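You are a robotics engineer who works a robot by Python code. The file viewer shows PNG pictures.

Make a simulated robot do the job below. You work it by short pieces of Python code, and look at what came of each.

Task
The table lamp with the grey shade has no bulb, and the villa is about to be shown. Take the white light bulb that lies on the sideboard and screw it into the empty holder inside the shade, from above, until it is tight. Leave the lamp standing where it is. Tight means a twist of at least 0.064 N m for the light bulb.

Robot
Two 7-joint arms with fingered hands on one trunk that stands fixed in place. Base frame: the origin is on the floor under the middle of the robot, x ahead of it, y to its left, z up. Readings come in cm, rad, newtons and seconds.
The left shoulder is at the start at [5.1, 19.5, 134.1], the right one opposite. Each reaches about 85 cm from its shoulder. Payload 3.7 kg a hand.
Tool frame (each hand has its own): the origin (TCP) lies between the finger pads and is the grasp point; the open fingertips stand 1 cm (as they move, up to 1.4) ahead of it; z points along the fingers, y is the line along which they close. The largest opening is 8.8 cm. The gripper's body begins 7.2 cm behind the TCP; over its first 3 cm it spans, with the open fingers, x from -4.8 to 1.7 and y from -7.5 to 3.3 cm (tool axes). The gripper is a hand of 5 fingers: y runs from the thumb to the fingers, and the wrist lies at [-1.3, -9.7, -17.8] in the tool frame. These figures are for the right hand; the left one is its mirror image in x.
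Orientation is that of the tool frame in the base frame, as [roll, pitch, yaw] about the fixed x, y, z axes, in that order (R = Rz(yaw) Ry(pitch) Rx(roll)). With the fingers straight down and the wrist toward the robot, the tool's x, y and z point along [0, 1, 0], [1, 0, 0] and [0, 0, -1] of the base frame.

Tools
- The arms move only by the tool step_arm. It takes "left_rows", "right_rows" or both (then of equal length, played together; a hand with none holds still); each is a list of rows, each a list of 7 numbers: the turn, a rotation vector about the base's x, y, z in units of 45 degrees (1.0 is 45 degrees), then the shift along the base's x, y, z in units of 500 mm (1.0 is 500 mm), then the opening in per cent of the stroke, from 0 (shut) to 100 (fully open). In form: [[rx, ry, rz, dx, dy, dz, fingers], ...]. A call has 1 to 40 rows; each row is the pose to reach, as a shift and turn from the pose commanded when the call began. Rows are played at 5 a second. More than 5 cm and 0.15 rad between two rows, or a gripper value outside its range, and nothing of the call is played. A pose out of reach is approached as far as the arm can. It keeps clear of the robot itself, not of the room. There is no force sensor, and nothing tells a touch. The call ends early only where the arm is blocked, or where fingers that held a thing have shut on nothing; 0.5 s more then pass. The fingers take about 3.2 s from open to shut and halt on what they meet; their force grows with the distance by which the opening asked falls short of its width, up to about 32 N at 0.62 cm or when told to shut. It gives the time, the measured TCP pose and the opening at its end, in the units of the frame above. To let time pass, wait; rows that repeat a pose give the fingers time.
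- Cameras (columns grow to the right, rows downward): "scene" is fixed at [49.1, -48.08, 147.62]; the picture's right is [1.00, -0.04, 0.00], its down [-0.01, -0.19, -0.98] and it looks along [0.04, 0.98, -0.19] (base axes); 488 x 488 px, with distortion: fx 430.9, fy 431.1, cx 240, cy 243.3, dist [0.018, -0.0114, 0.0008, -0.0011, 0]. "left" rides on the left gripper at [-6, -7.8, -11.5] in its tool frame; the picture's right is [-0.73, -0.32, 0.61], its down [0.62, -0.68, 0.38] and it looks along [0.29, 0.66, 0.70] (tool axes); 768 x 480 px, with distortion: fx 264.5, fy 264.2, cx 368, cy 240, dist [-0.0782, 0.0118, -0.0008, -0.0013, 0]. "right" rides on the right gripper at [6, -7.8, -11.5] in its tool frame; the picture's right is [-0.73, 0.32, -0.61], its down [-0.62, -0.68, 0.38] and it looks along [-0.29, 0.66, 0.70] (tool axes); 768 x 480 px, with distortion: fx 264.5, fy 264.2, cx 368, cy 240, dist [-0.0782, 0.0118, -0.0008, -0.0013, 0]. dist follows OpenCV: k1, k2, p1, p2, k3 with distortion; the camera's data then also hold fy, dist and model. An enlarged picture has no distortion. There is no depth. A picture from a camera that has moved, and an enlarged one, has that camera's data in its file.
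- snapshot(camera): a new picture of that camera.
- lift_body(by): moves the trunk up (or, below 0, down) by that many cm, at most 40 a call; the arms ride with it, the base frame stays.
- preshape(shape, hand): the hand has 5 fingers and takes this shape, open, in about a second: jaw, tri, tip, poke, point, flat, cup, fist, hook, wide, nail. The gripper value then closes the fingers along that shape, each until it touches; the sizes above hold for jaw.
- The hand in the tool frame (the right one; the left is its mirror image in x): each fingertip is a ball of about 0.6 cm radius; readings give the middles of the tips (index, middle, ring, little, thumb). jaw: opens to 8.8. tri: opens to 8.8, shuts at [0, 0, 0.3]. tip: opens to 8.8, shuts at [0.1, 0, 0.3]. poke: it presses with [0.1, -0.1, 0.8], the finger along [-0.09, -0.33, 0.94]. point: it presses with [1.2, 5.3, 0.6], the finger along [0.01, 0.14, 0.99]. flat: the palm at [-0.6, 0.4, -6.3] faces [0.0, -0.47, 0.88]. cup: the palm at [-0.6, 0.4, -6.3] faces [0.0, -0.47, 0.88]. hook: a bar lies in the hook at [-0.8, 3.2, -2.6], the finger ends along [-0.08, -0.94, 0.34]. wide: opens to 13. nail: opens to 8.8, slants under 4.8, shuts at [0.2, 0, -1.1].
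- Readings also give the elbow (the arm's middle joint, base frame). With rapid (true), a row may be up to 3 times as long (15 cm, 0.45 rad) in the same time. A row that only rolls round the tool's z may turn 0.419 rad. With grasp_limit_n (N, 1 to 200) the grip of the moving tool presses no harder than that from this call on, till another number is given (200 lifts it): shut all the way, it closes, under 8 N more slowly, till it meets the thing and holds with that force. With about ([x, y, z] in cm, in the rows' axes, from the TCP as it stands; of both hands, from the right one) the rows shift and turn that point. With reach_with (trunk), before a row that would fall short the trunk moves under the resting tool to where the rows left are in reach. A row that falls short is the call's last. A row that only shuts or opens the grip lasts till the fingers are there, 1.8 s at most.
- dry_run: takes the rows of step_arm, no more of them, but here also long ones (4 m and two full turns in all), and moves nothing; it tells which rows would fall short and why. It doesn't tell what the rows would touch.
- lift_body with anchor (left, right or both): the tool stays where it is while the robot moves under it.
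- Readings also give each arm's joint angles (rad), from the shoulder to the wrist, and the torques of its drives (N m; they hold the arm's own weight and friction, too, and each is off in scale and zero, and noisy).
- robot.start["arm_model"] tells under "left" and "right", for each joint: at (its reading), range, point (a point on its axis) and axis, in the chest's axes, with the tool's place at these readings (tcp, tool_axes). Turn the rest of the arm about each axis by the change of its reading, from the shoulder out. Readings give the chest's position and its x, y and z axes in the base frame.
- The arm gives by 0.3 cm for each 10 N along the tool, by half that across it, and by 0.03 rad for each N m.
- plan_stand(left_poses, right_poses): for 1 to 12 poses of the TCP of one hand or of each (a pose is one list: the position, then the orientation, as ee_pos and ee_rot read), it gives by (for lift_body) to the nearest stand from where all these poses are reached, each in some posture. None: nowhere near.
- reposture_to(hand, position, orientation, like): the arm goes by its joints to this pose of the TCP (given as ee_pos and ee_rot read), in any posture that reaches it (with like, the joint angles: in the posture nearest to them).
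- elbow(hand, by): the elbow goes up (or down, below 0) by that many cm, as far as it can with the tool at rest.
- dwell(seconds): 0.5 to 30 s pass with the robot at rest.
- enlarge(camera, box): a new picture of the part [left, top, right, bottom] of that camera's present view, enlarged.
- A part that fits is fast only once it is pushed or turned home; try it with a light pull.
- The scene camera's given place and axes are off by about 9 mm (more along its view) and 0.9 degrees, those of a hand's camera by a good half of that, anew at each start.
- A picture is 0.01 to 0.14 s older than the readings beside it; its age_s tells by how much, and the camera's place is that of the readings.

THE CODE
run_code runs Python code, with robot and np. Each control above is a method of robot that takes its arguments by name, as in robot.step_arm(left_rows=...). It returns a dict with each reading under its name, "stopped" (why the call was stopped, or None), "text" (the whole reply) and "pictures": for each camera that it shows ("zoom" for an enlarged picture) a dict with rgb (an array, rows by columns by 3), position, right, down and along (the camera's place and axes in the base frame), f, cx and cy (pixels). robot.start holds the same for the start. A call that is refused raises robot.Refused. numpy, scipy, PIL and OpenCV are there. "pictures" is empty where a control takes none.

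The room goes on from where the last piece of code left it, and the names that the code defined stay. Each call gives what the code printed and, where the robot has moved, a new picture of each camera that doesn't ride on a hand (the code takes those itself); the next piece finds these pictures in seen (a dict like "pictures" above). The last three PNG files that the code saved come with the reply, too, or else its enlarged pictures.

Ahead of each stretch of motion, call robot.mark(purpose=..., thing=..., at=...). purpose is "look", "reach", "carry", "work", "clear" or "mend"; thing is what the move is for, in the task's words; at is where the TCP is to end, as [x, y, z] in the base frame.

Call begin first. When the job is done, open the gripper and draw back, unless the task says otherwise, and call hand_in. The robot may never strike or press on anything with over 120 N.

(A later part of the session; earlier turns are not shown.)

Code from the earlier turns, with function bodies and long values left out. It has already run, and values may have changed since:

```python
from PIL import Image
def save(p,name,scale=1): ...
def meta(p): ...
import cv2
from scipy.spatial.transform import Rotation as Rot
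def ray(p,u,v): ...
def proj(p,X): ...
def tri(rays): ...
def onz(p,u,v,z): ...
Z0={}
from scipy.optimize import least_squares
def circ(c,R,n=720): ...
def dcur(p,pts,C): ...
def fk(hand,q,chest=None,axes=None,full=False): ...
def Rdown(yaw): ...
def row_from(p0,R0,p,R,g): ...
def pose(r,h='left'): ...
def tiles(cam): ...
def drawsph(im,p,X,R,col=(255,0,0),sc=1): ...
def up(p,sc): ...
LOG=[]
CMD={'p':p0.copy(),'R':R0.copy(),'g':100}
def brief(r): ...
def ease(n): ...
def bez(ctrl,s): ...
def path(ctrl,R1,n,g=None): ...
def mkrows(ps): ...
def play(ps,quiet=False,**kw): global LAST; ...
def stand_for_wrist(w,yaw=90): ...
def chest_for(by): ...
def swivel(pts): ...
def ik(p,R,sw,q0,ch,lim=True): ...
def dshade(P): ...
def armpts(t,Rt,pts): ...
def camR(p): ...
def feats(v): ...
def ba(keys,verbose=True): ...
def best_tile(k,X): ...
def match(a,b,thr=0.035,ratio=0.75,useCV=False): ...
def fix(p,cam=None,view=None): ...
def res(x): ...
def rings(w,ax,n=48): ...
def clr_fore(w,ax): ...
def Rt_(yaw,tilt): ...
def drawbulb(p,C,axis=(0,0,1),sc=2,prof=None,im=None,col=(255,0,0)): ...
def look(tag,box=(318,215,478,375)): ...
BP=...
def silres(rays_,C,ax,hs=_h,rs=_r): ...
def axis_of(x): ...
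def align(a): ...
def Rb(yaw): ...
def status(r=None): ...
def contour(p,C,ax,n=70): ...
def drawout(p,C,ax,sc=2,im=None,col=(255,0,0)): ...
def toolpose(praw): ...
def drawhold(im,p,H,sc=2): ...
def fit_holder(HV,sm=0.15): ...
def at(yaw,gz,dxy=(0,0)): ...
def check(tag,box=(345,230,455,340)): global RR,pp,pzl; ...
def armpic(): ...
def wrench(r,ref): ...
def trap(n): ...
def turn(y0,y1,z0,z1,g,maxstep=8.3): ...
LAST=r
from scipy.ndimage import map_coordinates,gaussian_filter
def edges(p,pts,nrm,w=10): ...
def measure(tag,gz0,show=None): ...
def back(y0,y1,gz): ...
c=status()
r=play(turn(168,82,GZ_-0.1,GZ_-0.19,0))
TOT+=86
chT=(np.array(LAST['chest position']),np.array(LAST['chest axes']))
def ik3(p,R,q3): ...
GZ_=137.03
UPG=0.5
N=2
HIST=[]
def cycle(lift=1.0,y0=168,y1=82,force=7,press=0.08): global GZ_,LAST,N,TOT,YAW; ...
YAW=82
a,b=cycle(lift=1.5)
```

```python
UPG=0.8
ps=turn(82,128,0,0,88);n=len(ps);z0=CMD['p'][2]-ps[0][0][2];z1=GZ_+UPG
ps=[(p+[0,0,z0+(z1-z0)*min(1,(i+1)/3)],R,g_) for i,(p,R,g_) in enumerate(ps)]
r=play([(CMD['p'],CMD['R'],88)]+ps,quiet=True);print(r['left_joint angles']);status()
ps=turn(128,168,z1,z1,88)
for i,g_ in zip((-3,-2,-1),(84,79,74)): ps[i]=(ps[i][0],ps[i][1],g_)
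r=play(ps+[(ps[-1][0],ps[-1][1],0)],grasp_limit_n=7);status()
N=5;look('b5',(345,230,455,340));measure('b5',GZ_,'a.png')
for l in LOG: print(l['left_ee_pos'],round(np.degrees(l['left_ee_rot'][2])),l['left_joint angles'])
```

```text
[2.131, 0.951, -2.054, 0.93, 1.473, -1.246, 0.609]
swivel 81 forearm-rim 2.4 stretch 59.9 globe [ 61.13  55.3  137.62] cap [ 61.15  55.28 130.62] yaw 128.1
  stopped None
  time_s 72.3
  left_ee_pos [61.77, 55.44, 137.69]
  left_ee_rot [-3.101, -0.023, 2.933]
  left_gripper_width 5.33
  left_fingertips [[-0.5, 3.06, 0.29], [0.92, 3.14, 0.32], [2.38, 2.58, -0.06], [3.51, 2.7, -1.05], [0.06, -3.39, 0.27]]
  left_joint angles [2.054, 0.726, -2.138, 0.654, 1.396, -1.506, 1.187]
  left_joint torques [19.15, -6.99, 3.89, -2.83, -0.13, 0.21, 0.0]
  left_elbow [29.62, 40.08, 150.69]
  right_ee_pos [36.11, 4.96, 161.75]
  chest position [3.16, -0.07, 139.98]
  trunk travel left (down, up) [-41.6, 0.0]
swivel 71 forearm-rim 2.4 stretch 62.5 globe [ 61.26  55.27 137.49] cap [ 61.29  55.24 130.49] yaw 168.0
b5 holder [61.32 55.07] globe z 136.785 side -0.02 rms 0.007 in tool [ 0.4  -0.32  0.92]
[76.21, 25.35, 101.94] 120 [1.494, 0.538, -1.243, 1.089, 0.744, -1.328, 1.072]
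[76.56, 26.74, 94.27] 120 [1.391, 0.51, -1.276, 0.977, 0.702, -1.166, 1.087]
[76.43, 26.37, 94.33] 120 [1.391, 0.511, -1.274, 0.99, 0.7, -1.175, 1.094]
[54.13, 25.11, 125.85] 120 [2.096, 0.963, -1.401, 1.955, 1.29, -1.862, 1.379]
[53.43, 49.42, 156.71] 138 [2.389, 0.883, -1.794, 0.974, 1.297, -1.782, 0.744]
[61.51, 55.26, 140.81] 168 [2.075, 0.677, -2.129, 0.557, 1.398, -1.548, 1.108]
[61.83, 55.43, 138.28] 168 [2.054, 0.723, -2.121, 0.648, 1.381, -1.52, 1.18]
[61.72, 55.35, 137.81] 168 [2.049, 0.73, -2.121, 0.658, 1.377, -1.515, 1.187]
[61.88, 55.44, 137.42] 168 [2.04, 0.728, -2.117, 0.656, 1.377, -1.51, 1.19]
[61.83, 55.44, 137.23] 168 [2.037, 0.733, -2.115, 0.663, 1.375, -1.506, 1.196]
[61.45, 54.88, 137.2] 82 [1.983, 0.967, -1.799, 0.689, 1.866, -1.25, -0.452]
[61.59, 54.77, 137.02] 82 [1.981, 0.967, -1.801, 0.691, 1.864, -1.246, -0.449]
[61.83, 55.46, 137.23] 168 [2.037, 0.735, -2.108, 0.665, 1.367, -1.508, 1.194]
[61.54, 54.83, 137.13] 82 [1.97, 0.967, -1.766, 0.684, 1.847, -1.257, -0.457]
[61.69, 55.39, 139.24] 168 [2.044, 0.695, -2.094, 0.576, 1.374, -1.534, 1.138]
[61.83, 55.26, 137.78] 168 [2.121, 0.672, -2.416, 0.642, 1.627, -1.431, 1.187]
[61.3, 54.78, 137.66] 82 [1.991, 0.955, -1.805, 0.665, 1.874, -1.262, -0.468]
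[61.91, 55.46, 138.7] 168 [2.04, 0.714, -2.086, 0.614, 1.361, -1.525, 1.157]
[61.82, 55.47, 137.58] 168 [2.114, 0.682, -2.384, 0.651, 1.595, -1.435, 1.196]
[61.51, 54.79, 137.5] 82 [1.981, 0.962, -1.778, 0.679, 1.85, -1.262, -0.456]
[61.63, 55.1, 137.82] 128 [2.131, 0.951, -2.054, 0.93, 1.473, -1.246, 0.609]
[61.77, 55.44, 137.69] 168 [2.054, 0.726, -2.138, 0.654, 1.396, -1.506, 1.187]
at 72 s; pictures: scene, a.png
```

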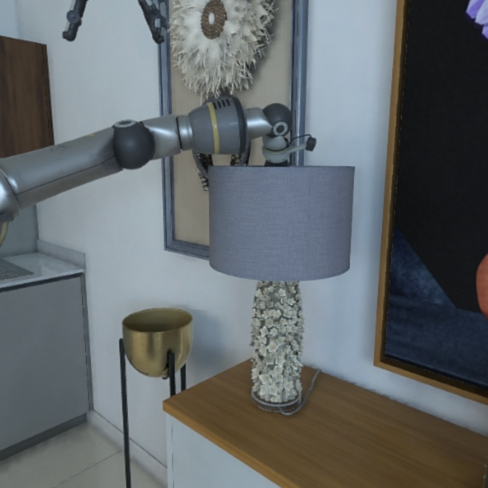

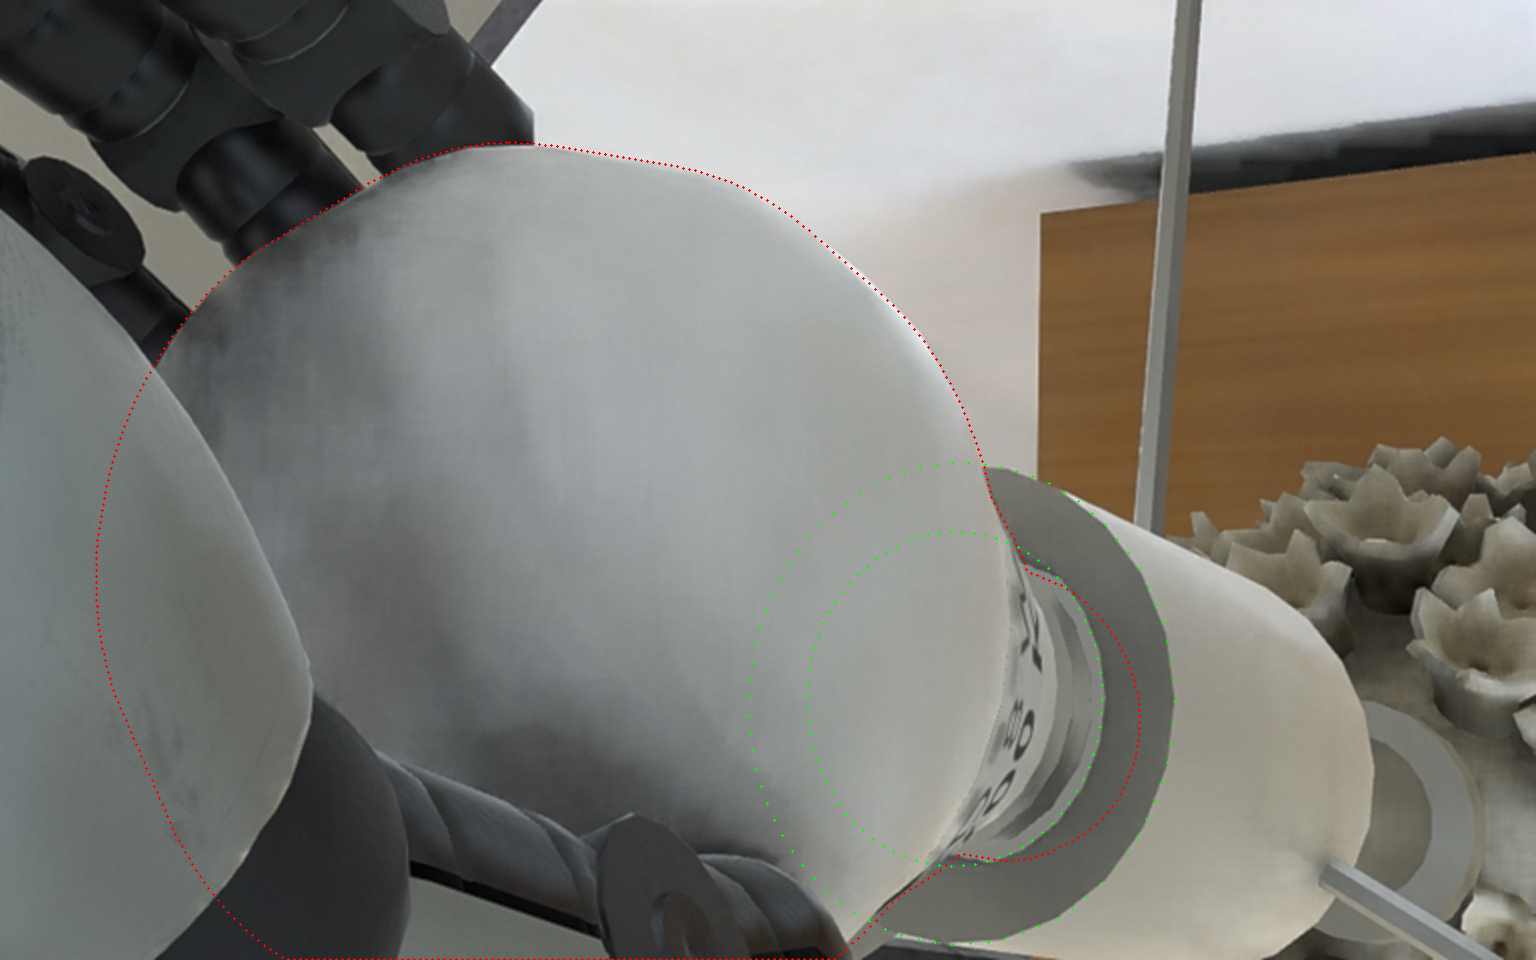

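```python
BOX=(345,230,455,340);CS={}
def regrip(y0=168,force=7):
    global N,YAW
    N+=1
    ps=turn(YAW,y0,0,0,88);z0=CMD['p'][2]-ps[0][0][2];z1=GZ_+UPG
    ps=[(p+[0,0,z0+(z1-z0)*min(1,(i+1)/4)],R,g_) for i,(p,R,g_) in enumerate(ps)]
    for i,g_ in zip((-3,-2,-1),(84,79,74)): ps[i]=(ps[i][0],ps[i][1],g_)
    r=play([(CMD['p'],CMD['R'],88)]+ps+[(ps[-1][0],ps[-1][1],0)],quiet=True,grasp_limit_n=force);YAW=y0
    c=status();print(r['left_gripper_width'],r['left_fingertips'],r['left_joint torques'])
    look('b%d'%N,BOX);CS['b%d'%N]=measure('b%d'%N,GZ_,'a.png')
    assert c>1.2 and r['stopped'] is None and 4.6<r['left_gripper_width']<5.8
def stroke(y1=84,press=0.08,tag=None,maxstep=8.3):
    global YAW,TOT,GZ_
    tag=tag or 't%d'%N;dz=0.363*(YAW-y1)/360
    r=play(turn(YAW,y1,GZ_+UPG-press,GZ_+UPG-press-dz,0,maxstep),quiet=True);TOT+=YAW-y1;YAW=y1;c=status();print(r['time_s'],r['left_gripper_width'],r['left_fingertips'],r['left_joint torques'])
    look(tag,BOX);Ct=CS[tag]=measure(tag,GZ_-dz,'l.png');sunk=GZ_-Ct[2]
    HIST.append((N,TOT,round(float(Ct[2]),3)));GZ_=0.5*(GZ_-dz)+0.5*Ct[2]
    assert r['stopped'] is None and c>0.5
    return sunk
def necks(tags,name='n.png'):
    ims=[]
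    for t_ in tags:
        a=np.asarray(Z0[t_][0]['rgb'])[220:480,420:600].astype(np.float32);a=np.clip((a-50)*1.8,0,255).astype(np.uint8)
        a=cv2.resize(a,None,fx=2.2,fy=2.2,interpolation=cv2.INTER_CUBIC);cv2.putText(a,t_,(5,25),0,0.8,(255,0,0),2);ims.append(a)
    Image.fromarray(np.hstack(ims)).save(name)
GZ_=136.82;YAW=168
robot.mark(purpose='work',thing='white light bulb',at=at(84,GZ_+UPG-0.2)[0].tolist())
sk=stroke();tags=['b5','t5']
if sk>0.04:
    regrip();sk=stroke();tags+=['b6','t6']
necks(tags);print(HIST[2:])
```

```text
swivel 90 forearm-rim 1.4 stretch 62.3 globe [ 61.34  55.29 137.43] cap [ 61.33  55.28 130.43] yaw 84.2
75.2 5.45 [[-0.57, 2.92, 0.31], [0.92, 3.14, 0.32], [2.23, 2.49, -0.02], [3.51, 2.7, -1.05], [-0.03, -3.5, 0.3]] [16.1, -6.37, 4.05, -0.54, 0.2, 0.48, 0.01]
t5 holder [61.2  55.28] globe z 136.724 side -0.01 rms 0.006 in tool [ 0.43 -0.32  0.94]
swivel 72 forearm-rim 2.2 stretch 62.5 globe [ 61.31  55.3  137.38] cap [ 61.34  55.27 130.38] yaw 168.0
5.0 [[-0.65, 3.02, 0.38], [0.92, 3.14, 0.32], [2.48, 2.51, -0.02], [3.59, 2.63, -1.04], [-0.04, -3.38, 0.21]] [19.33, -5.82, 3.7, -2.37, -0.23, 0.32, 0.07]
b6 holder [61.15 55.17] globe z 136.757 side -0.00 rms 0.011 in tool [ 0.42 -0.25  0.95]
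swivel 92 forearm-rim 1.3 stretch 62.2 globe [ 61.23  55.46 137.43] cap [ 61.24  55.44 130.43] yaw 84.2
83.8 5.0 [[-0.5, 3.0, 0.27], [0.94, 3.01, 0.44], [2.46, 2.51, 0.05], [3.59, 2.63, -1.04], [-0.12, -3.43, 0.22]] [15.49, -8.39, 4.47, -0.15, 0.7, 0.28, 0.13]
t6 holder [61.29 55.23] globe z 136.652 side 0.01 rms 0.007 in tool [ 0.42 -0.28  0.95]
[(5, 428, 136.724), (6, 512, 136.652)]
at 84 s; pictures: scene, a.png, l.png, n.png
```

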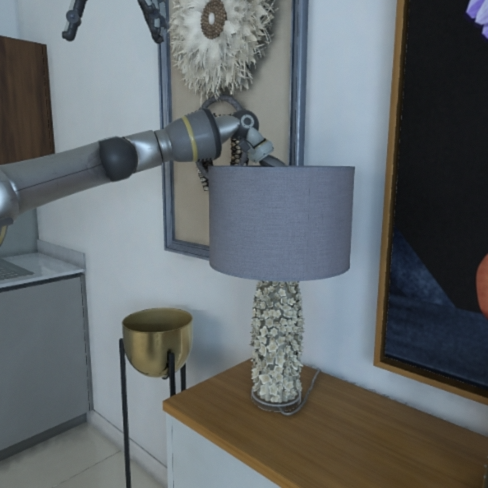

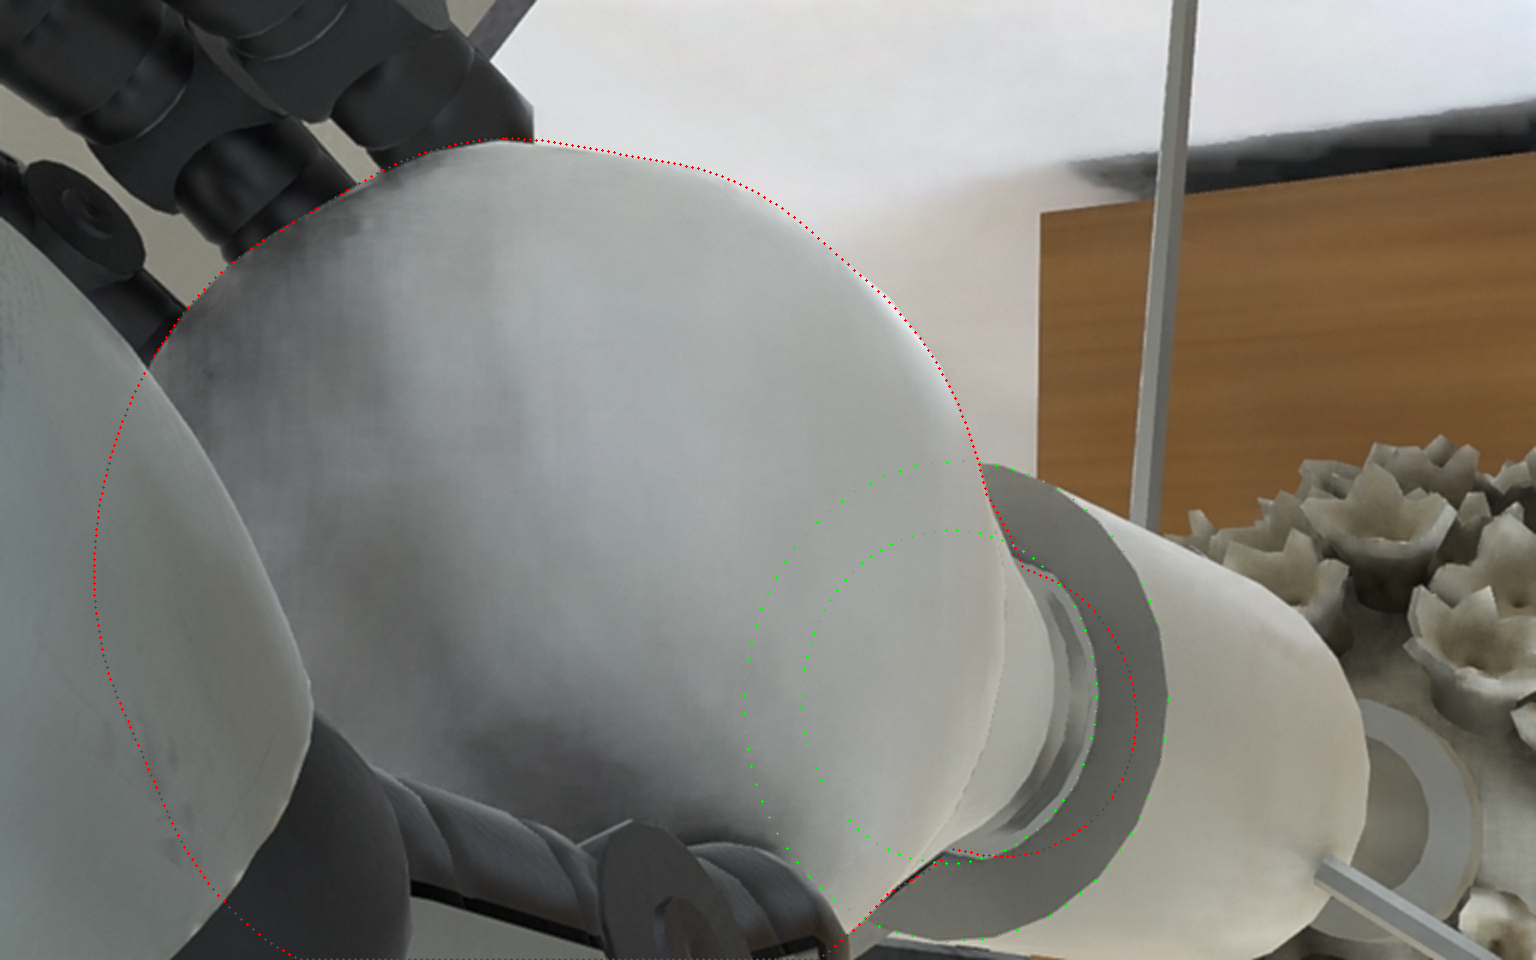

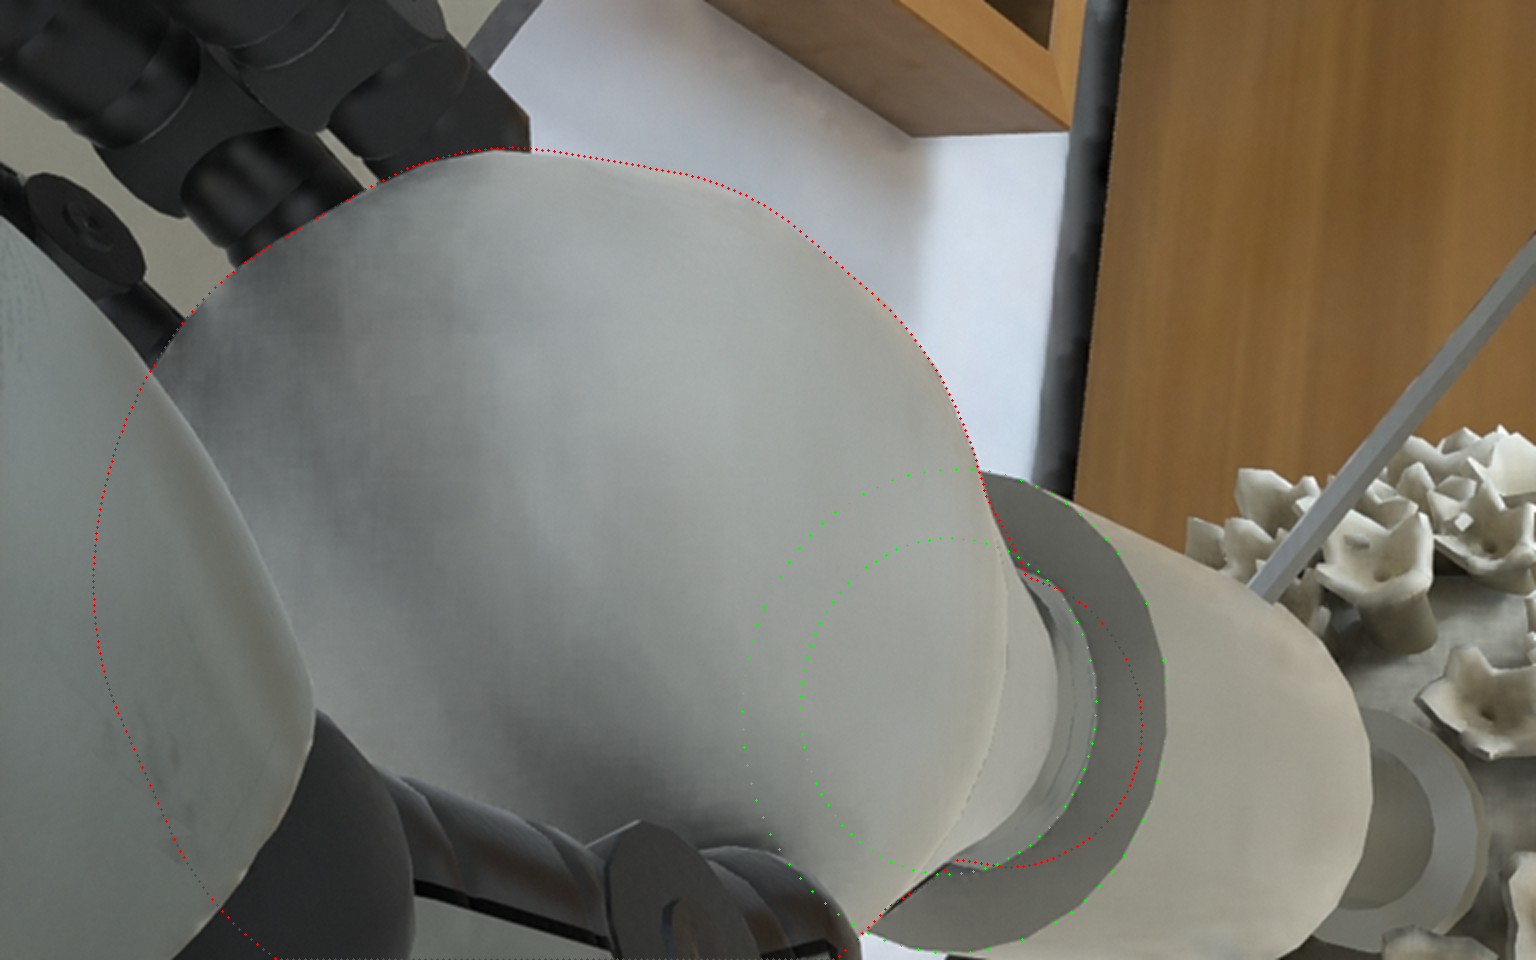

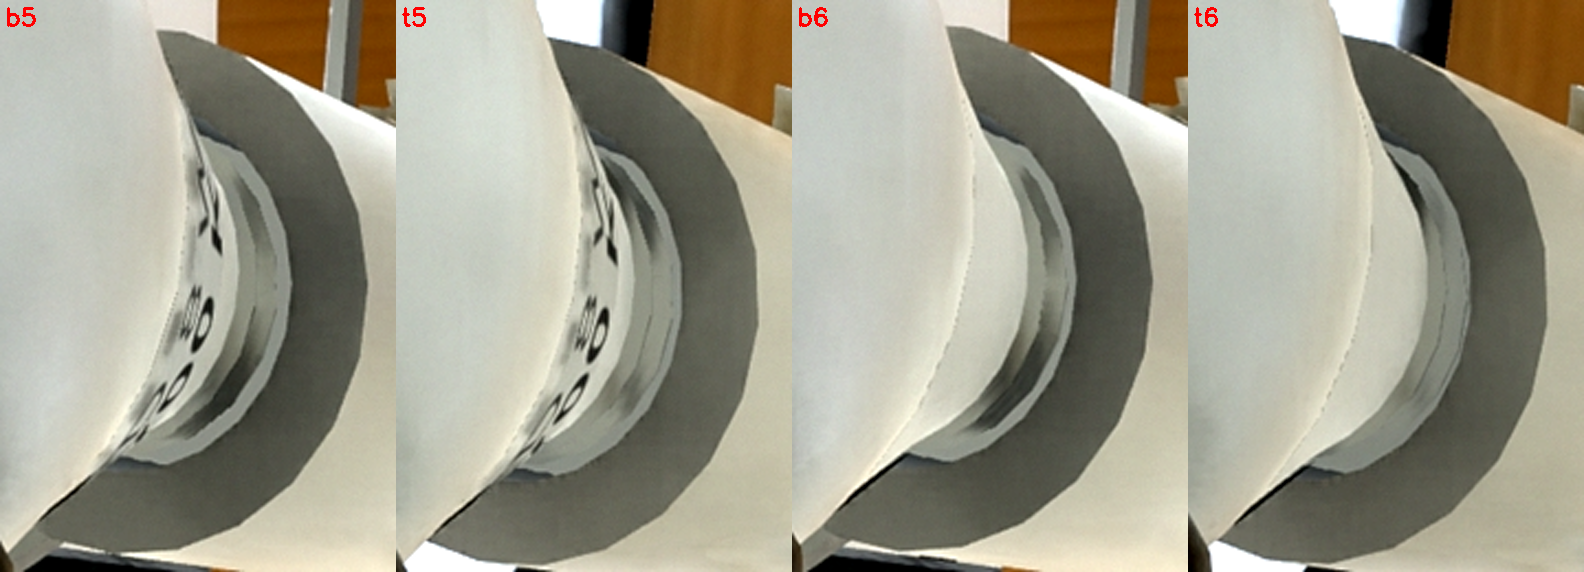

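```python
regrip();sk=stroke();necks(['b6','t6','b7','t7']);print(HIST[2:],sk)
```

```text
swivel 72 forearm-rim 2.3 stretch 62.5 globe [ 61.17  55.28 137.43] cap [ 61.2   55.26 130.43] yaw 168.0
5.21 [[-0.57, 3.03, 0.29], [0.84, 3.21, 0.3], [2.27, 2.55, -0.03], [3.58, 2.69, -1.01], [-0.1, -3.33, 0.18]] [19.62, -6.26, 3.38, -3.0, -0.35, 0.24, -0.01]
b7 holder [61.34 55.22] globe z 136.647 side -0.00 rms 0.008 in tool [ 0.44 -0.21  1.  ]
swivel 92 forearm-rim 1.3 stretch 62.1 globe [ 61.39  55.29 137.3 ] cap [ 61.38  55.32 130.3 ] yaw 84.2
92.1 5.11 [[-0.57, 3.03, 0.29], [0.85, 3.13, 0.28], [2.27, 2.55, -0.03], [3.58, 2.69, -1.01], [-0.08, -3.37, 0.27]] [15.55, -7.48, 4.42, -0.77, 0.29, 0.72, 0.0]
t7 holder [61.26 55.09] globe z 136.589 side 0.00 rms 0.007 in tool [ 0.45 -0.27  0.95]
[(5, 428, 136.724), (6, 512, 136.652), (7, 596, 136.589)] 0.059986127476094
at 92 s; pictures: scene, a.png, l.png, n.png
```

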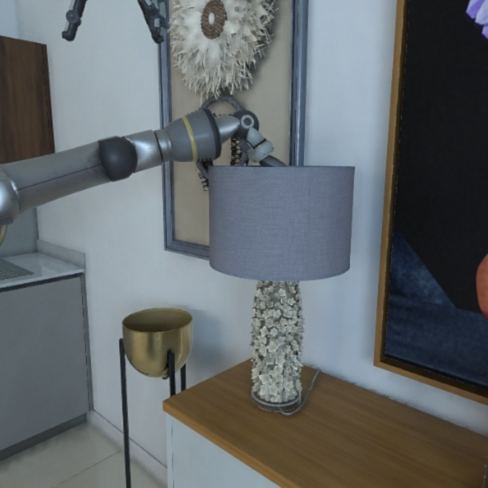

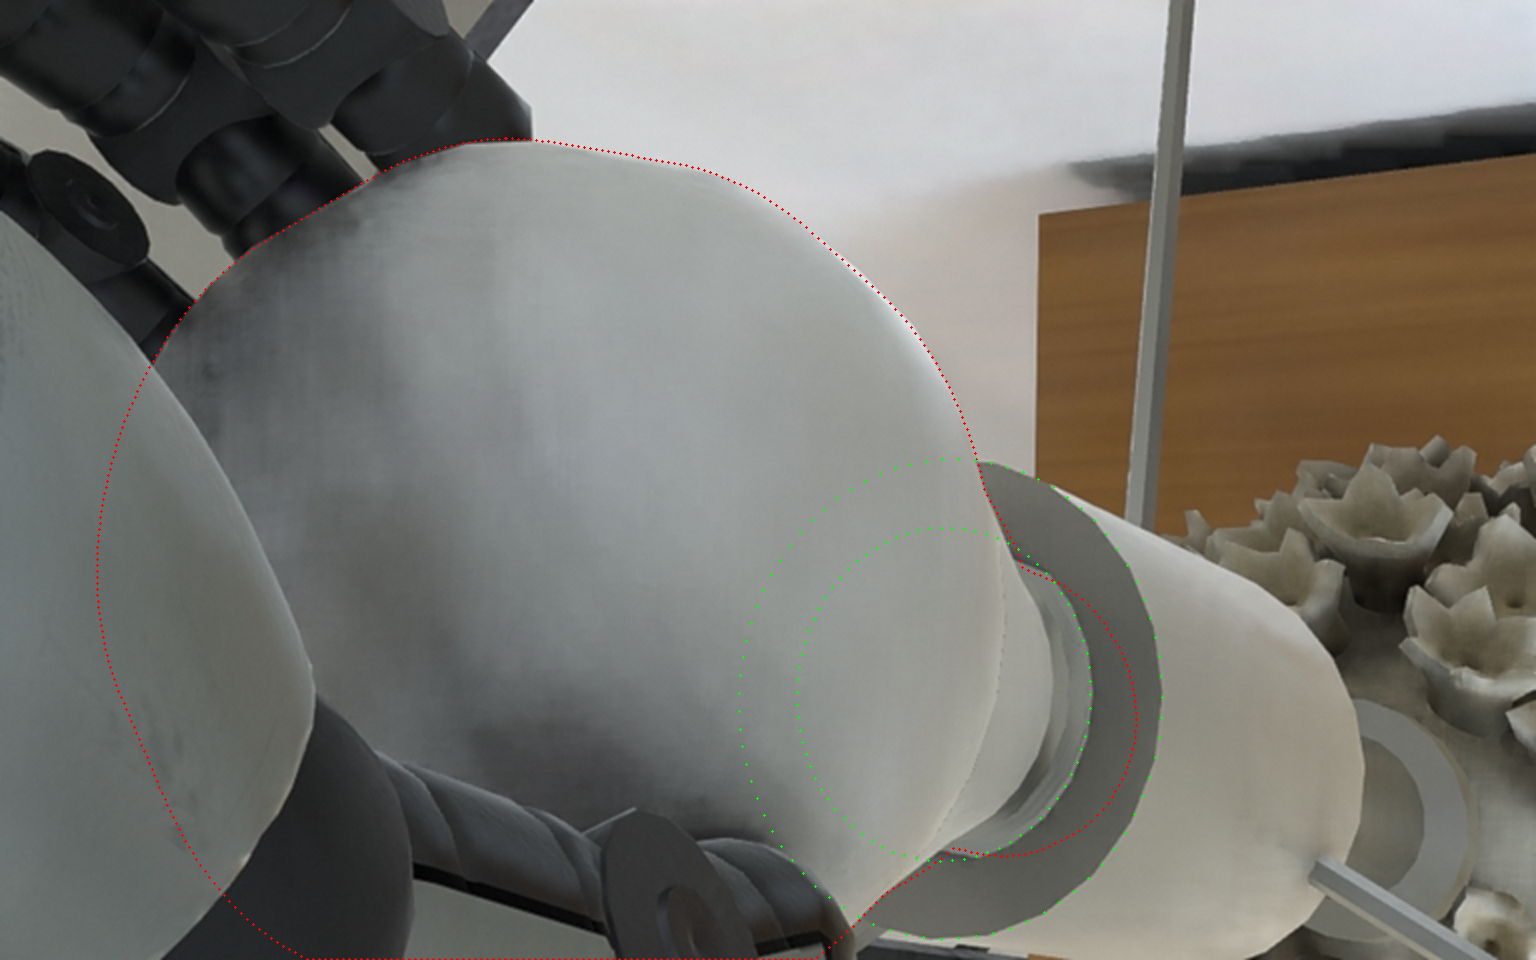

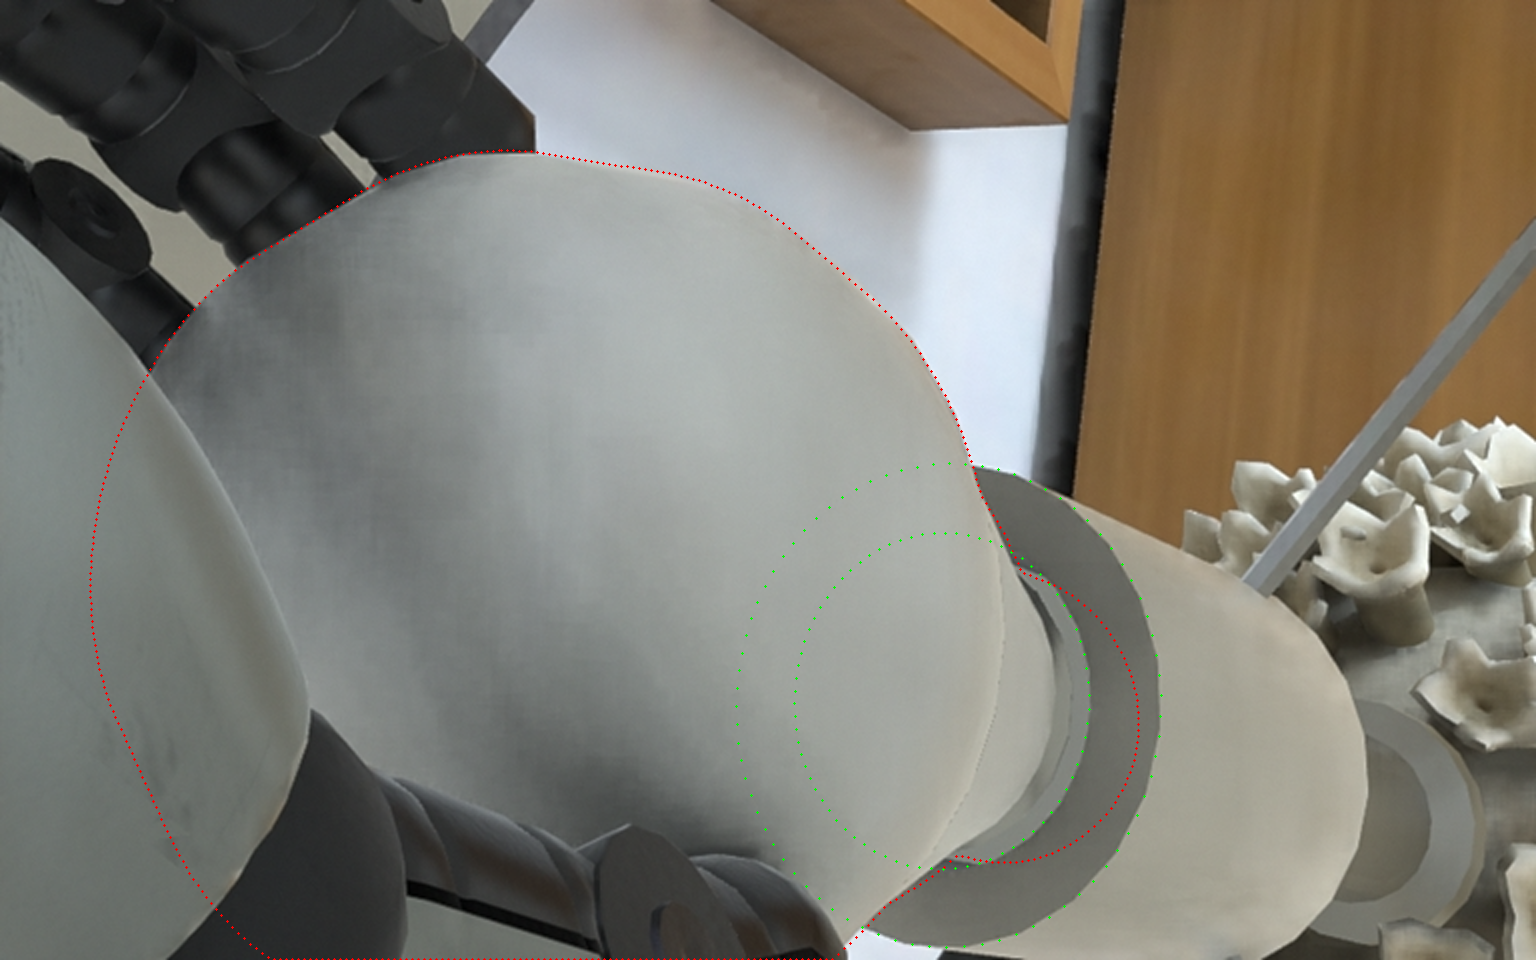

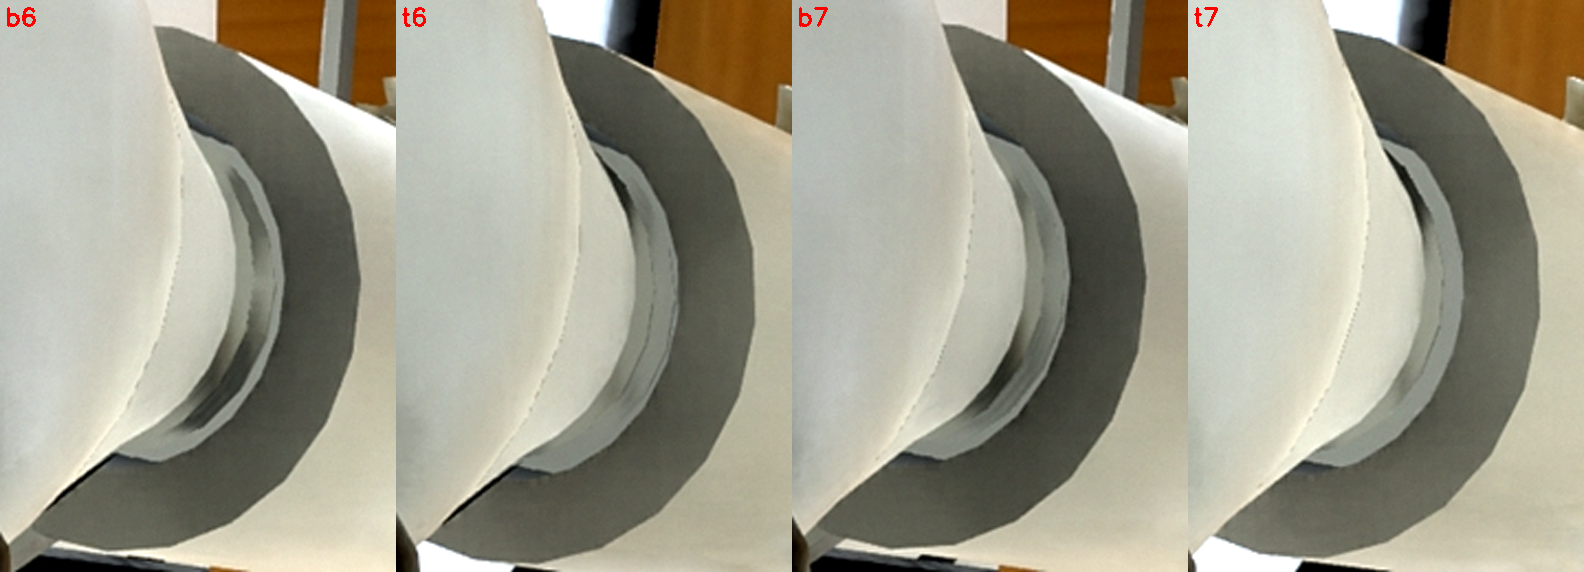

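```python
regrip();sk=stroke();necks(['b4','t7','b8','t8']);print(HIST[2:],sk)
```

```text
swivel 72 forearm-rim 2.4 stretch 62.6 globe [ 61.25  55.32 137.47] cap [ 61.23  55.3  130.47] yaw 168.2
5.05 [[-0.56, 2.93, 0.24], [0.91, 3.14, 0.29], [2.33, 2.58, 0.11], [3.57, 2.61, -1.03], [0.02, -3.3, 0.26]] [19.16, -5.82, 3.27, -2.8, -0.32, 0.25, 0.01]
b8 holder [61.2 55.2] globe z 136.628 side 0.02 rms 0.010 in tool [ 0.45 -0.2   1.07]
swivel 92 forearm-rim 1.2 stretch 62.1 globe [ 61.34  55.31 137.24] cap [ 61.33  55.33 130.24] yaw 84.2
100.6 4.94 [[-0.59, 2.84, 0.31], [0.91, 3.14, 0.29], [2.28, 2.49, -0.02], [3.57, 2.61, -1.03], [0.08, -3.51, 0.18]] [16.56, -7.17, 3.9, -0.56, 0.13, 0.61, 0.06]
t8 holder [61.18 55.25] globe z 136.523 side -0.00 rms 0.009 in tool [ 0.41 -0.27  0.97]
[(5, 428, 136.724), (6, 512, 136.652), (7, 596, 136.589), (8, 680, 136.523)] 0.05282325063151916
at 101 s; pictures: scene, a.png, l.png, n.png
```

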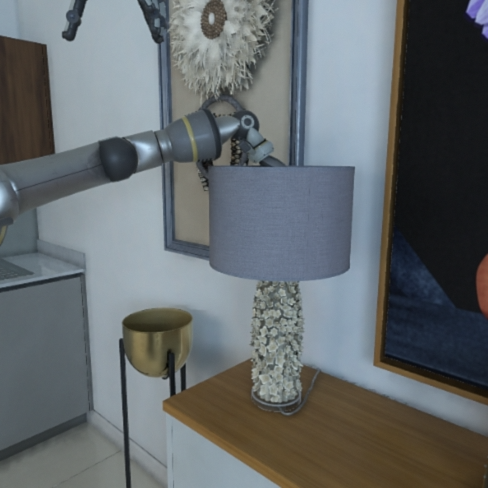

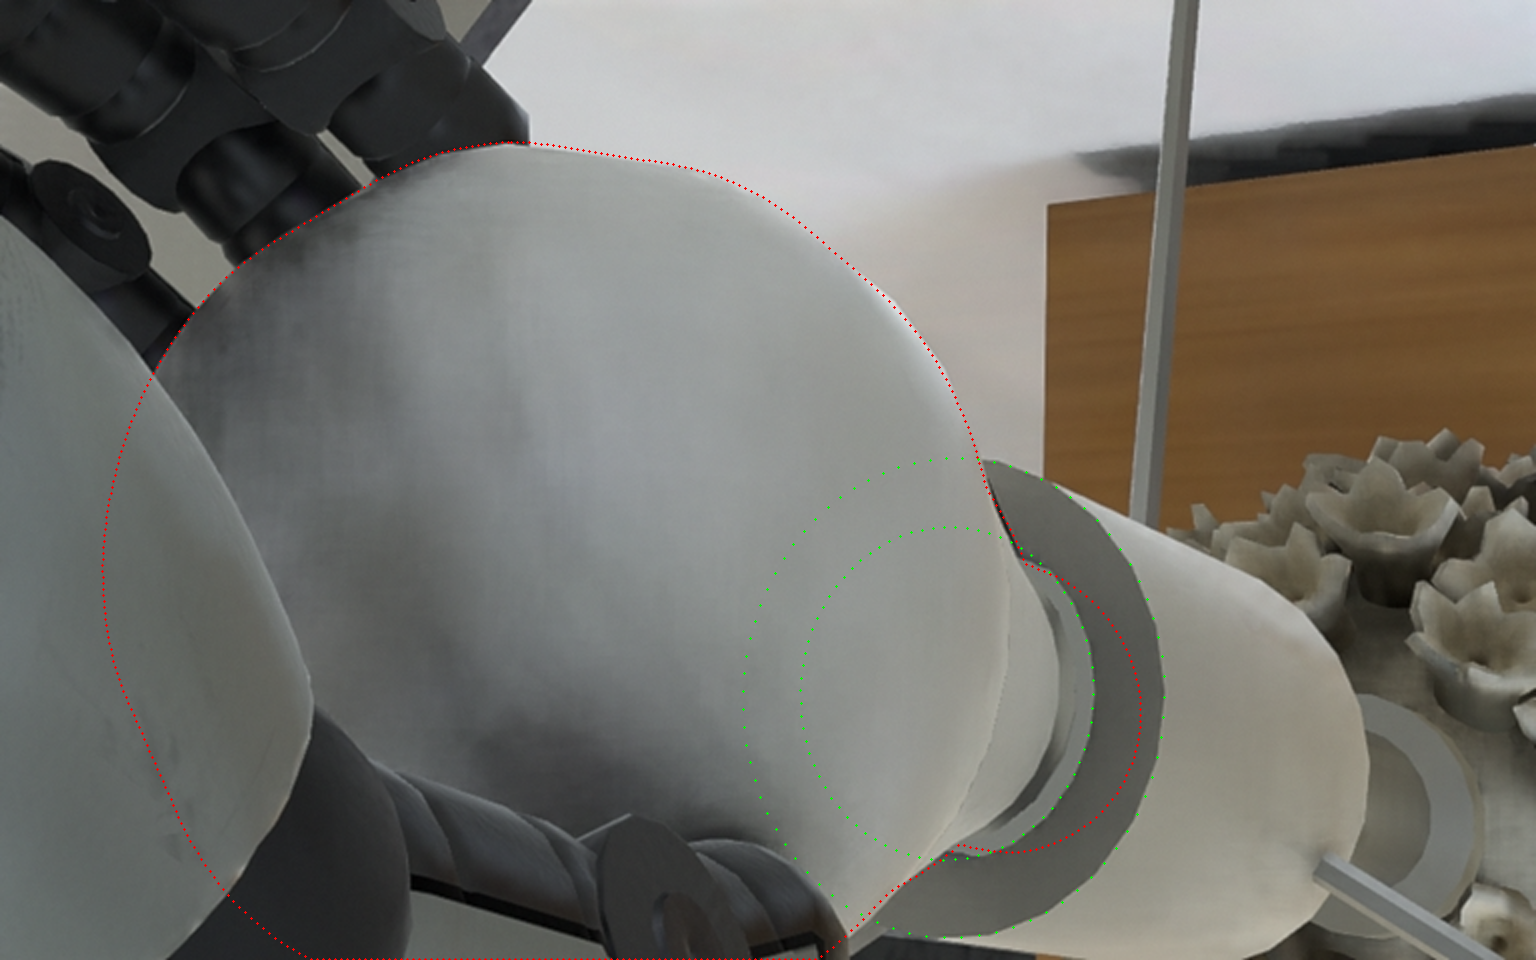

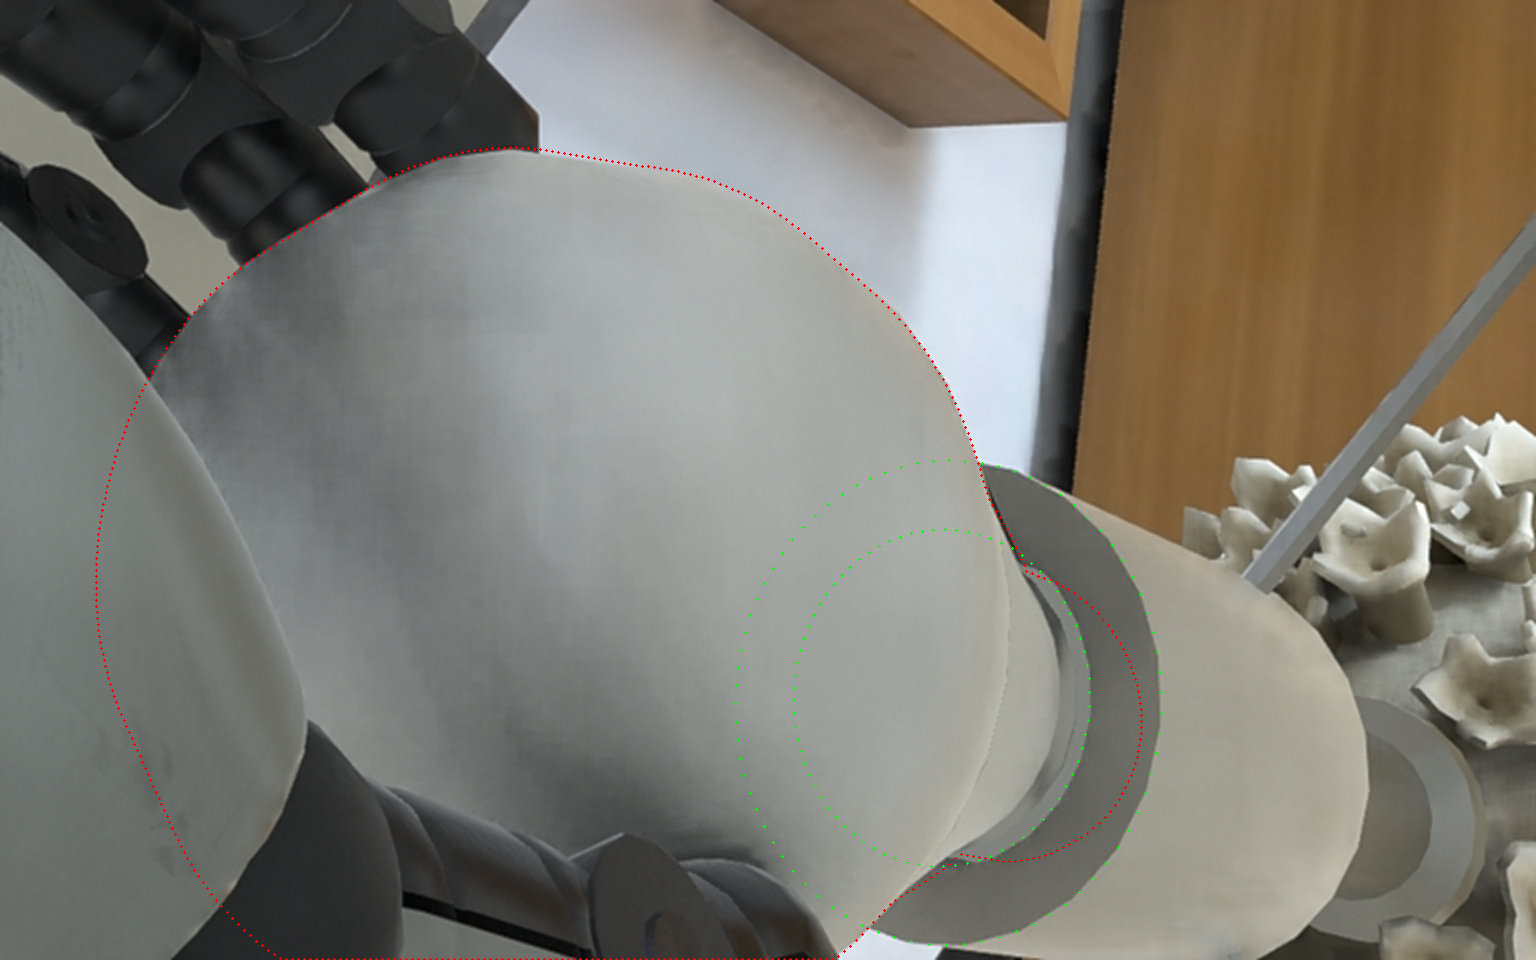

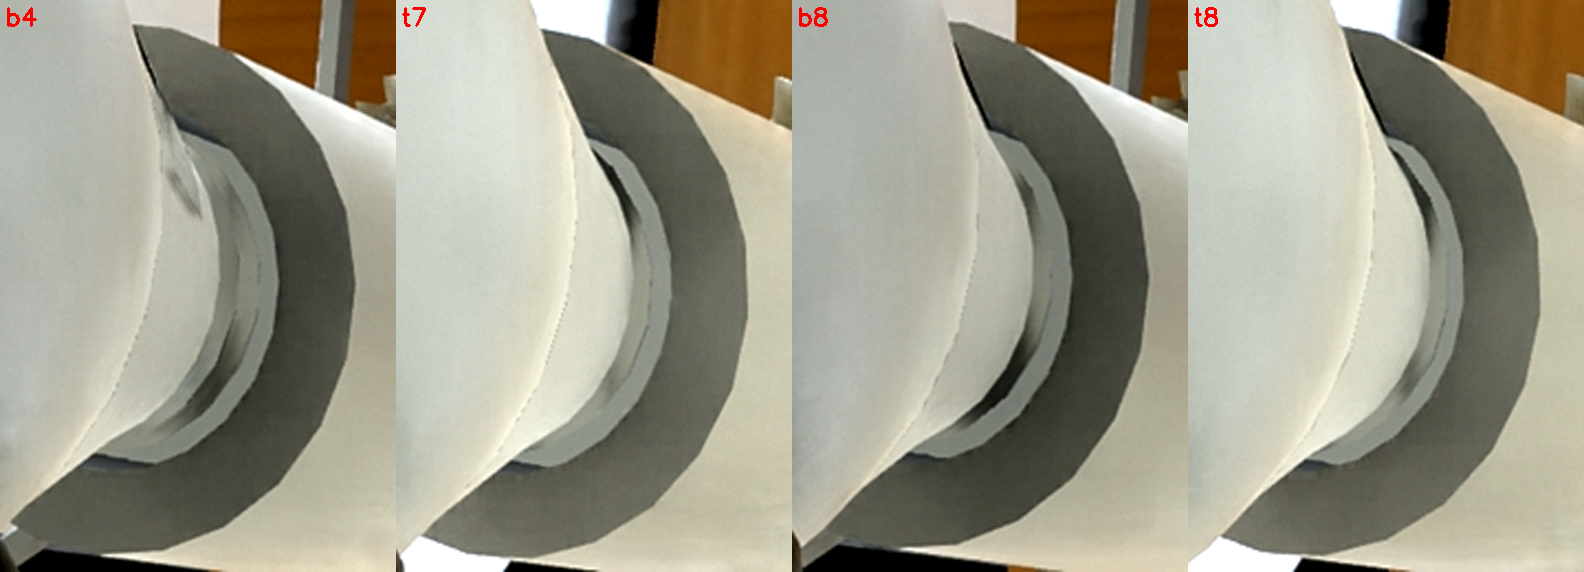

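```python
def lampcheck():
    out=[]
    for key,box,roi in [('scene330',[220,330,340,430],(60,330,140,320)),('scene140',[195,140,365,310],(100,380,280,380))]:
        p=robot.enlarge(camera='scene',box=box)['pictures']['zoom']
        a,b=[cv2.cvtColor(np.asarray(x['rgb']).astype(np.uint8),cv2.COLOR_RGB2GRAY)[roi[0]:roi[1],roi[2]:roi[3]].astype(np.float32) for x in (Z0[key],p)]
        a=cv2.GaussianBlur(a,(0,0),0.8);b=cv2.GaussianBlur(b,(0,0),0.8)
        m=cv2.matchTemplate(b,a[20:-20,20:-20],cv2.TM_CCOEFF_NORMED);_,mx,_,loc=cv2.minMaxLoc(m)
        out.append((loc[0]-20,loc[1]-20,round(mx,2)))
    print('lamp shift px',out);return out
def unwrap(tag):
    p=fix(Z0[tag][0],'left');C=CS[tag];o=np.array(p['position']);az=np.arctan2(o[1]-C[1],o[0]-C[0])
    aa=np.arange(-55,55.1,0.5);hh=np.linspace(-2.7,-5.1,60);A,Hh=np.meshgrid(az+np.radians(aa),hh)
    rr=np.interp(Hh,[b[0] for b in BP],[b[1] for b in BP])-0.03
    X=np.stack([C[0]+rr*np.cos(A),C[1]+rr*np.sin(A),C[2]+Hh],-1).reshape(-1,3);u=proj(p,X)
    g_=np.asarray(p['rgb']).astype(float).mean(2)
    return map_coordinates(g_,[u[:,1],u[:,0]],order=1).reshape(A.shape).astype(np.float32),np.degrees(az)
def slip(t0,t1):
    a,az0=unwrap(t0);b,az1=unwrap(t1)
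    hp=lambda x:x-cv2.GaussianBlur(x,(0,0),12)
    m=cv2.matchTemplate(hp(b),hp(a)[10:50,110:200],cv2.TM_CCOEFF_NORMED);_,mx,_,loc=cv2.minMaxLoc(m);s1=(loc[0]-110)*0.5
    m=cv2.matchTemplate(hp(b),hp(a)[10:50,40:130],cv2.TM_CCOEFF_NORMED);_,mx2,_,loc=cv2.minMaxLoc(m);s2=(loc[0]-40)*0.5
    print('hand turned %.1f'%((az0-az1+180)%360-180),'slip',s1,round(mx,2),s2,round(mx2,2));return s1 if mx>mx2 else s2
lampcheck();slip('b5','t5')
UPG=0.7
regrip(force=4.5);tags=['b9']
for y in (140,112,84):
    tag='t9_%d'%y;stroke(y,tag=tag);sl=slip(tags[-1],tag);tags.append(tag);lc=lampcheck()
    if abs(sl)>4 or max(abs(lc[0][0]),abs(lc[1][0]))>4: break
necks(tags)
```

```text
lamp shift px [(0, 0, 1.0), (0, 0, 0.97)]
Traceback (most recent call last):
  File "code46", line 24, in <module>
    lampcheck();slip('b5','t5')
                ~~~~^^^^^^^^^^^
  File "code46", line 19, in slip
    a,az0=unwrap(t0);b,az1=unwrap(t1)
          ~~~~~~^^^^
  File "code46", line 12, in unwrap
    p=fix(Z0[tag][0],'left');C=CS[tag];o=np.array(p['position']);az=np.arctan2(o[1]-C[1],o[0]-C[0])
                               ~~^^^^^
KeyError: 'b5'
at 101 s; pictures: 352_zoom.png, 353_zoom.png
```

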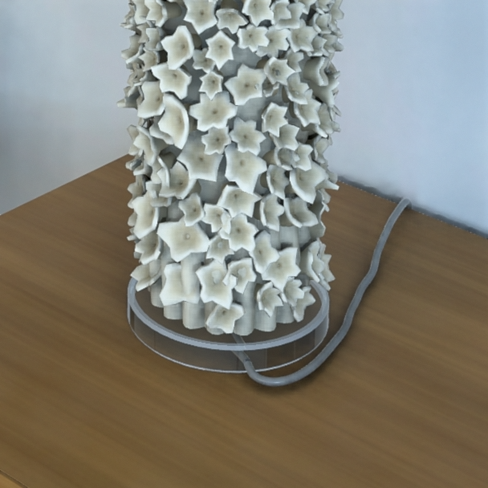

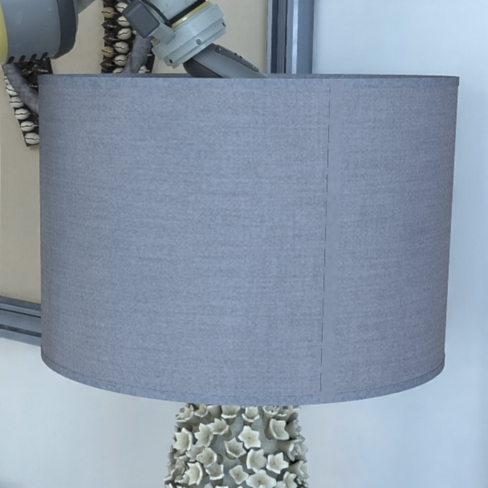

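```python
CS['b5']=measure('b5',136.8);slip('b5','t5')
UPG=0.7
regrip(force=4.5);tags=['b9']
for y in (140,112,84):
    tag='t9_%d'%y;stroke(y,tag=tag);sl=slip(tags[-1],tag);tags.append(tag);lc=lampcheck()
    if abs(sl)>4 or max(abs(lc[0][0]),abs(lc[1][0]))>4: break
necks(tags)
```

```text
b5 holder [61.32 55.07] globe z 136.784 side -0.02 rms 0.007 in tool [ 0.4  -0.32  0.93]
hand turned 83.5 slip 0.0 0.95 -0.5 0.93
swivel 71 forearm-rim 2.1 stretch 62.5 globe [ 61.37  55.16 137.15] cap [ 61.35  55.14 130.15] yaw 168.2
5.76 [[-0.53, 3.35, 0.35], [0.99, 3.36, 0.29], [2.31, 3.03, 0.03], [3.52, 3.15, -0.95], [-0.01, -3.3, 0.23]] [19.86, -5.19, 3.17, -3.44, -0.79, 0.55, 0.06]
b9 holder [61.3  55.17] globe z 136.494 side -0.00 rms 0.006 in tool [ 0.44 -0.15  0.9 ]
swivel 78 forearm-rim 2.1 stretch 60.2 globe [ 61.34  55.11 137.08] cap [ 61.33  55.12 130.08] yaw 140.2
107.4 5.57 [[-0.51, 3.22, 0.44], [1.03, 3.35, 0.27], [2.31, 3.03, 0.03], [3.5, 3.09, -1.01], [-0.21, -3.34, 0.31]] [17.73, -5.55, 4.37, -3.0, -0.73, 0.51, -0.09]
t9_140 holder [61.37 55.25] globe z 136.517 side -0.01 rms 0.009 in tool [ 0.58 -0.17  0.88]
hand turned 27.2 slip 10.0 0.57 9.0 0.89
lamp shift px [(0, 0, 1.0), (0, 0, 0.97)]
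at 107 s; pictures: scene, a.png, l.png, n.png
```

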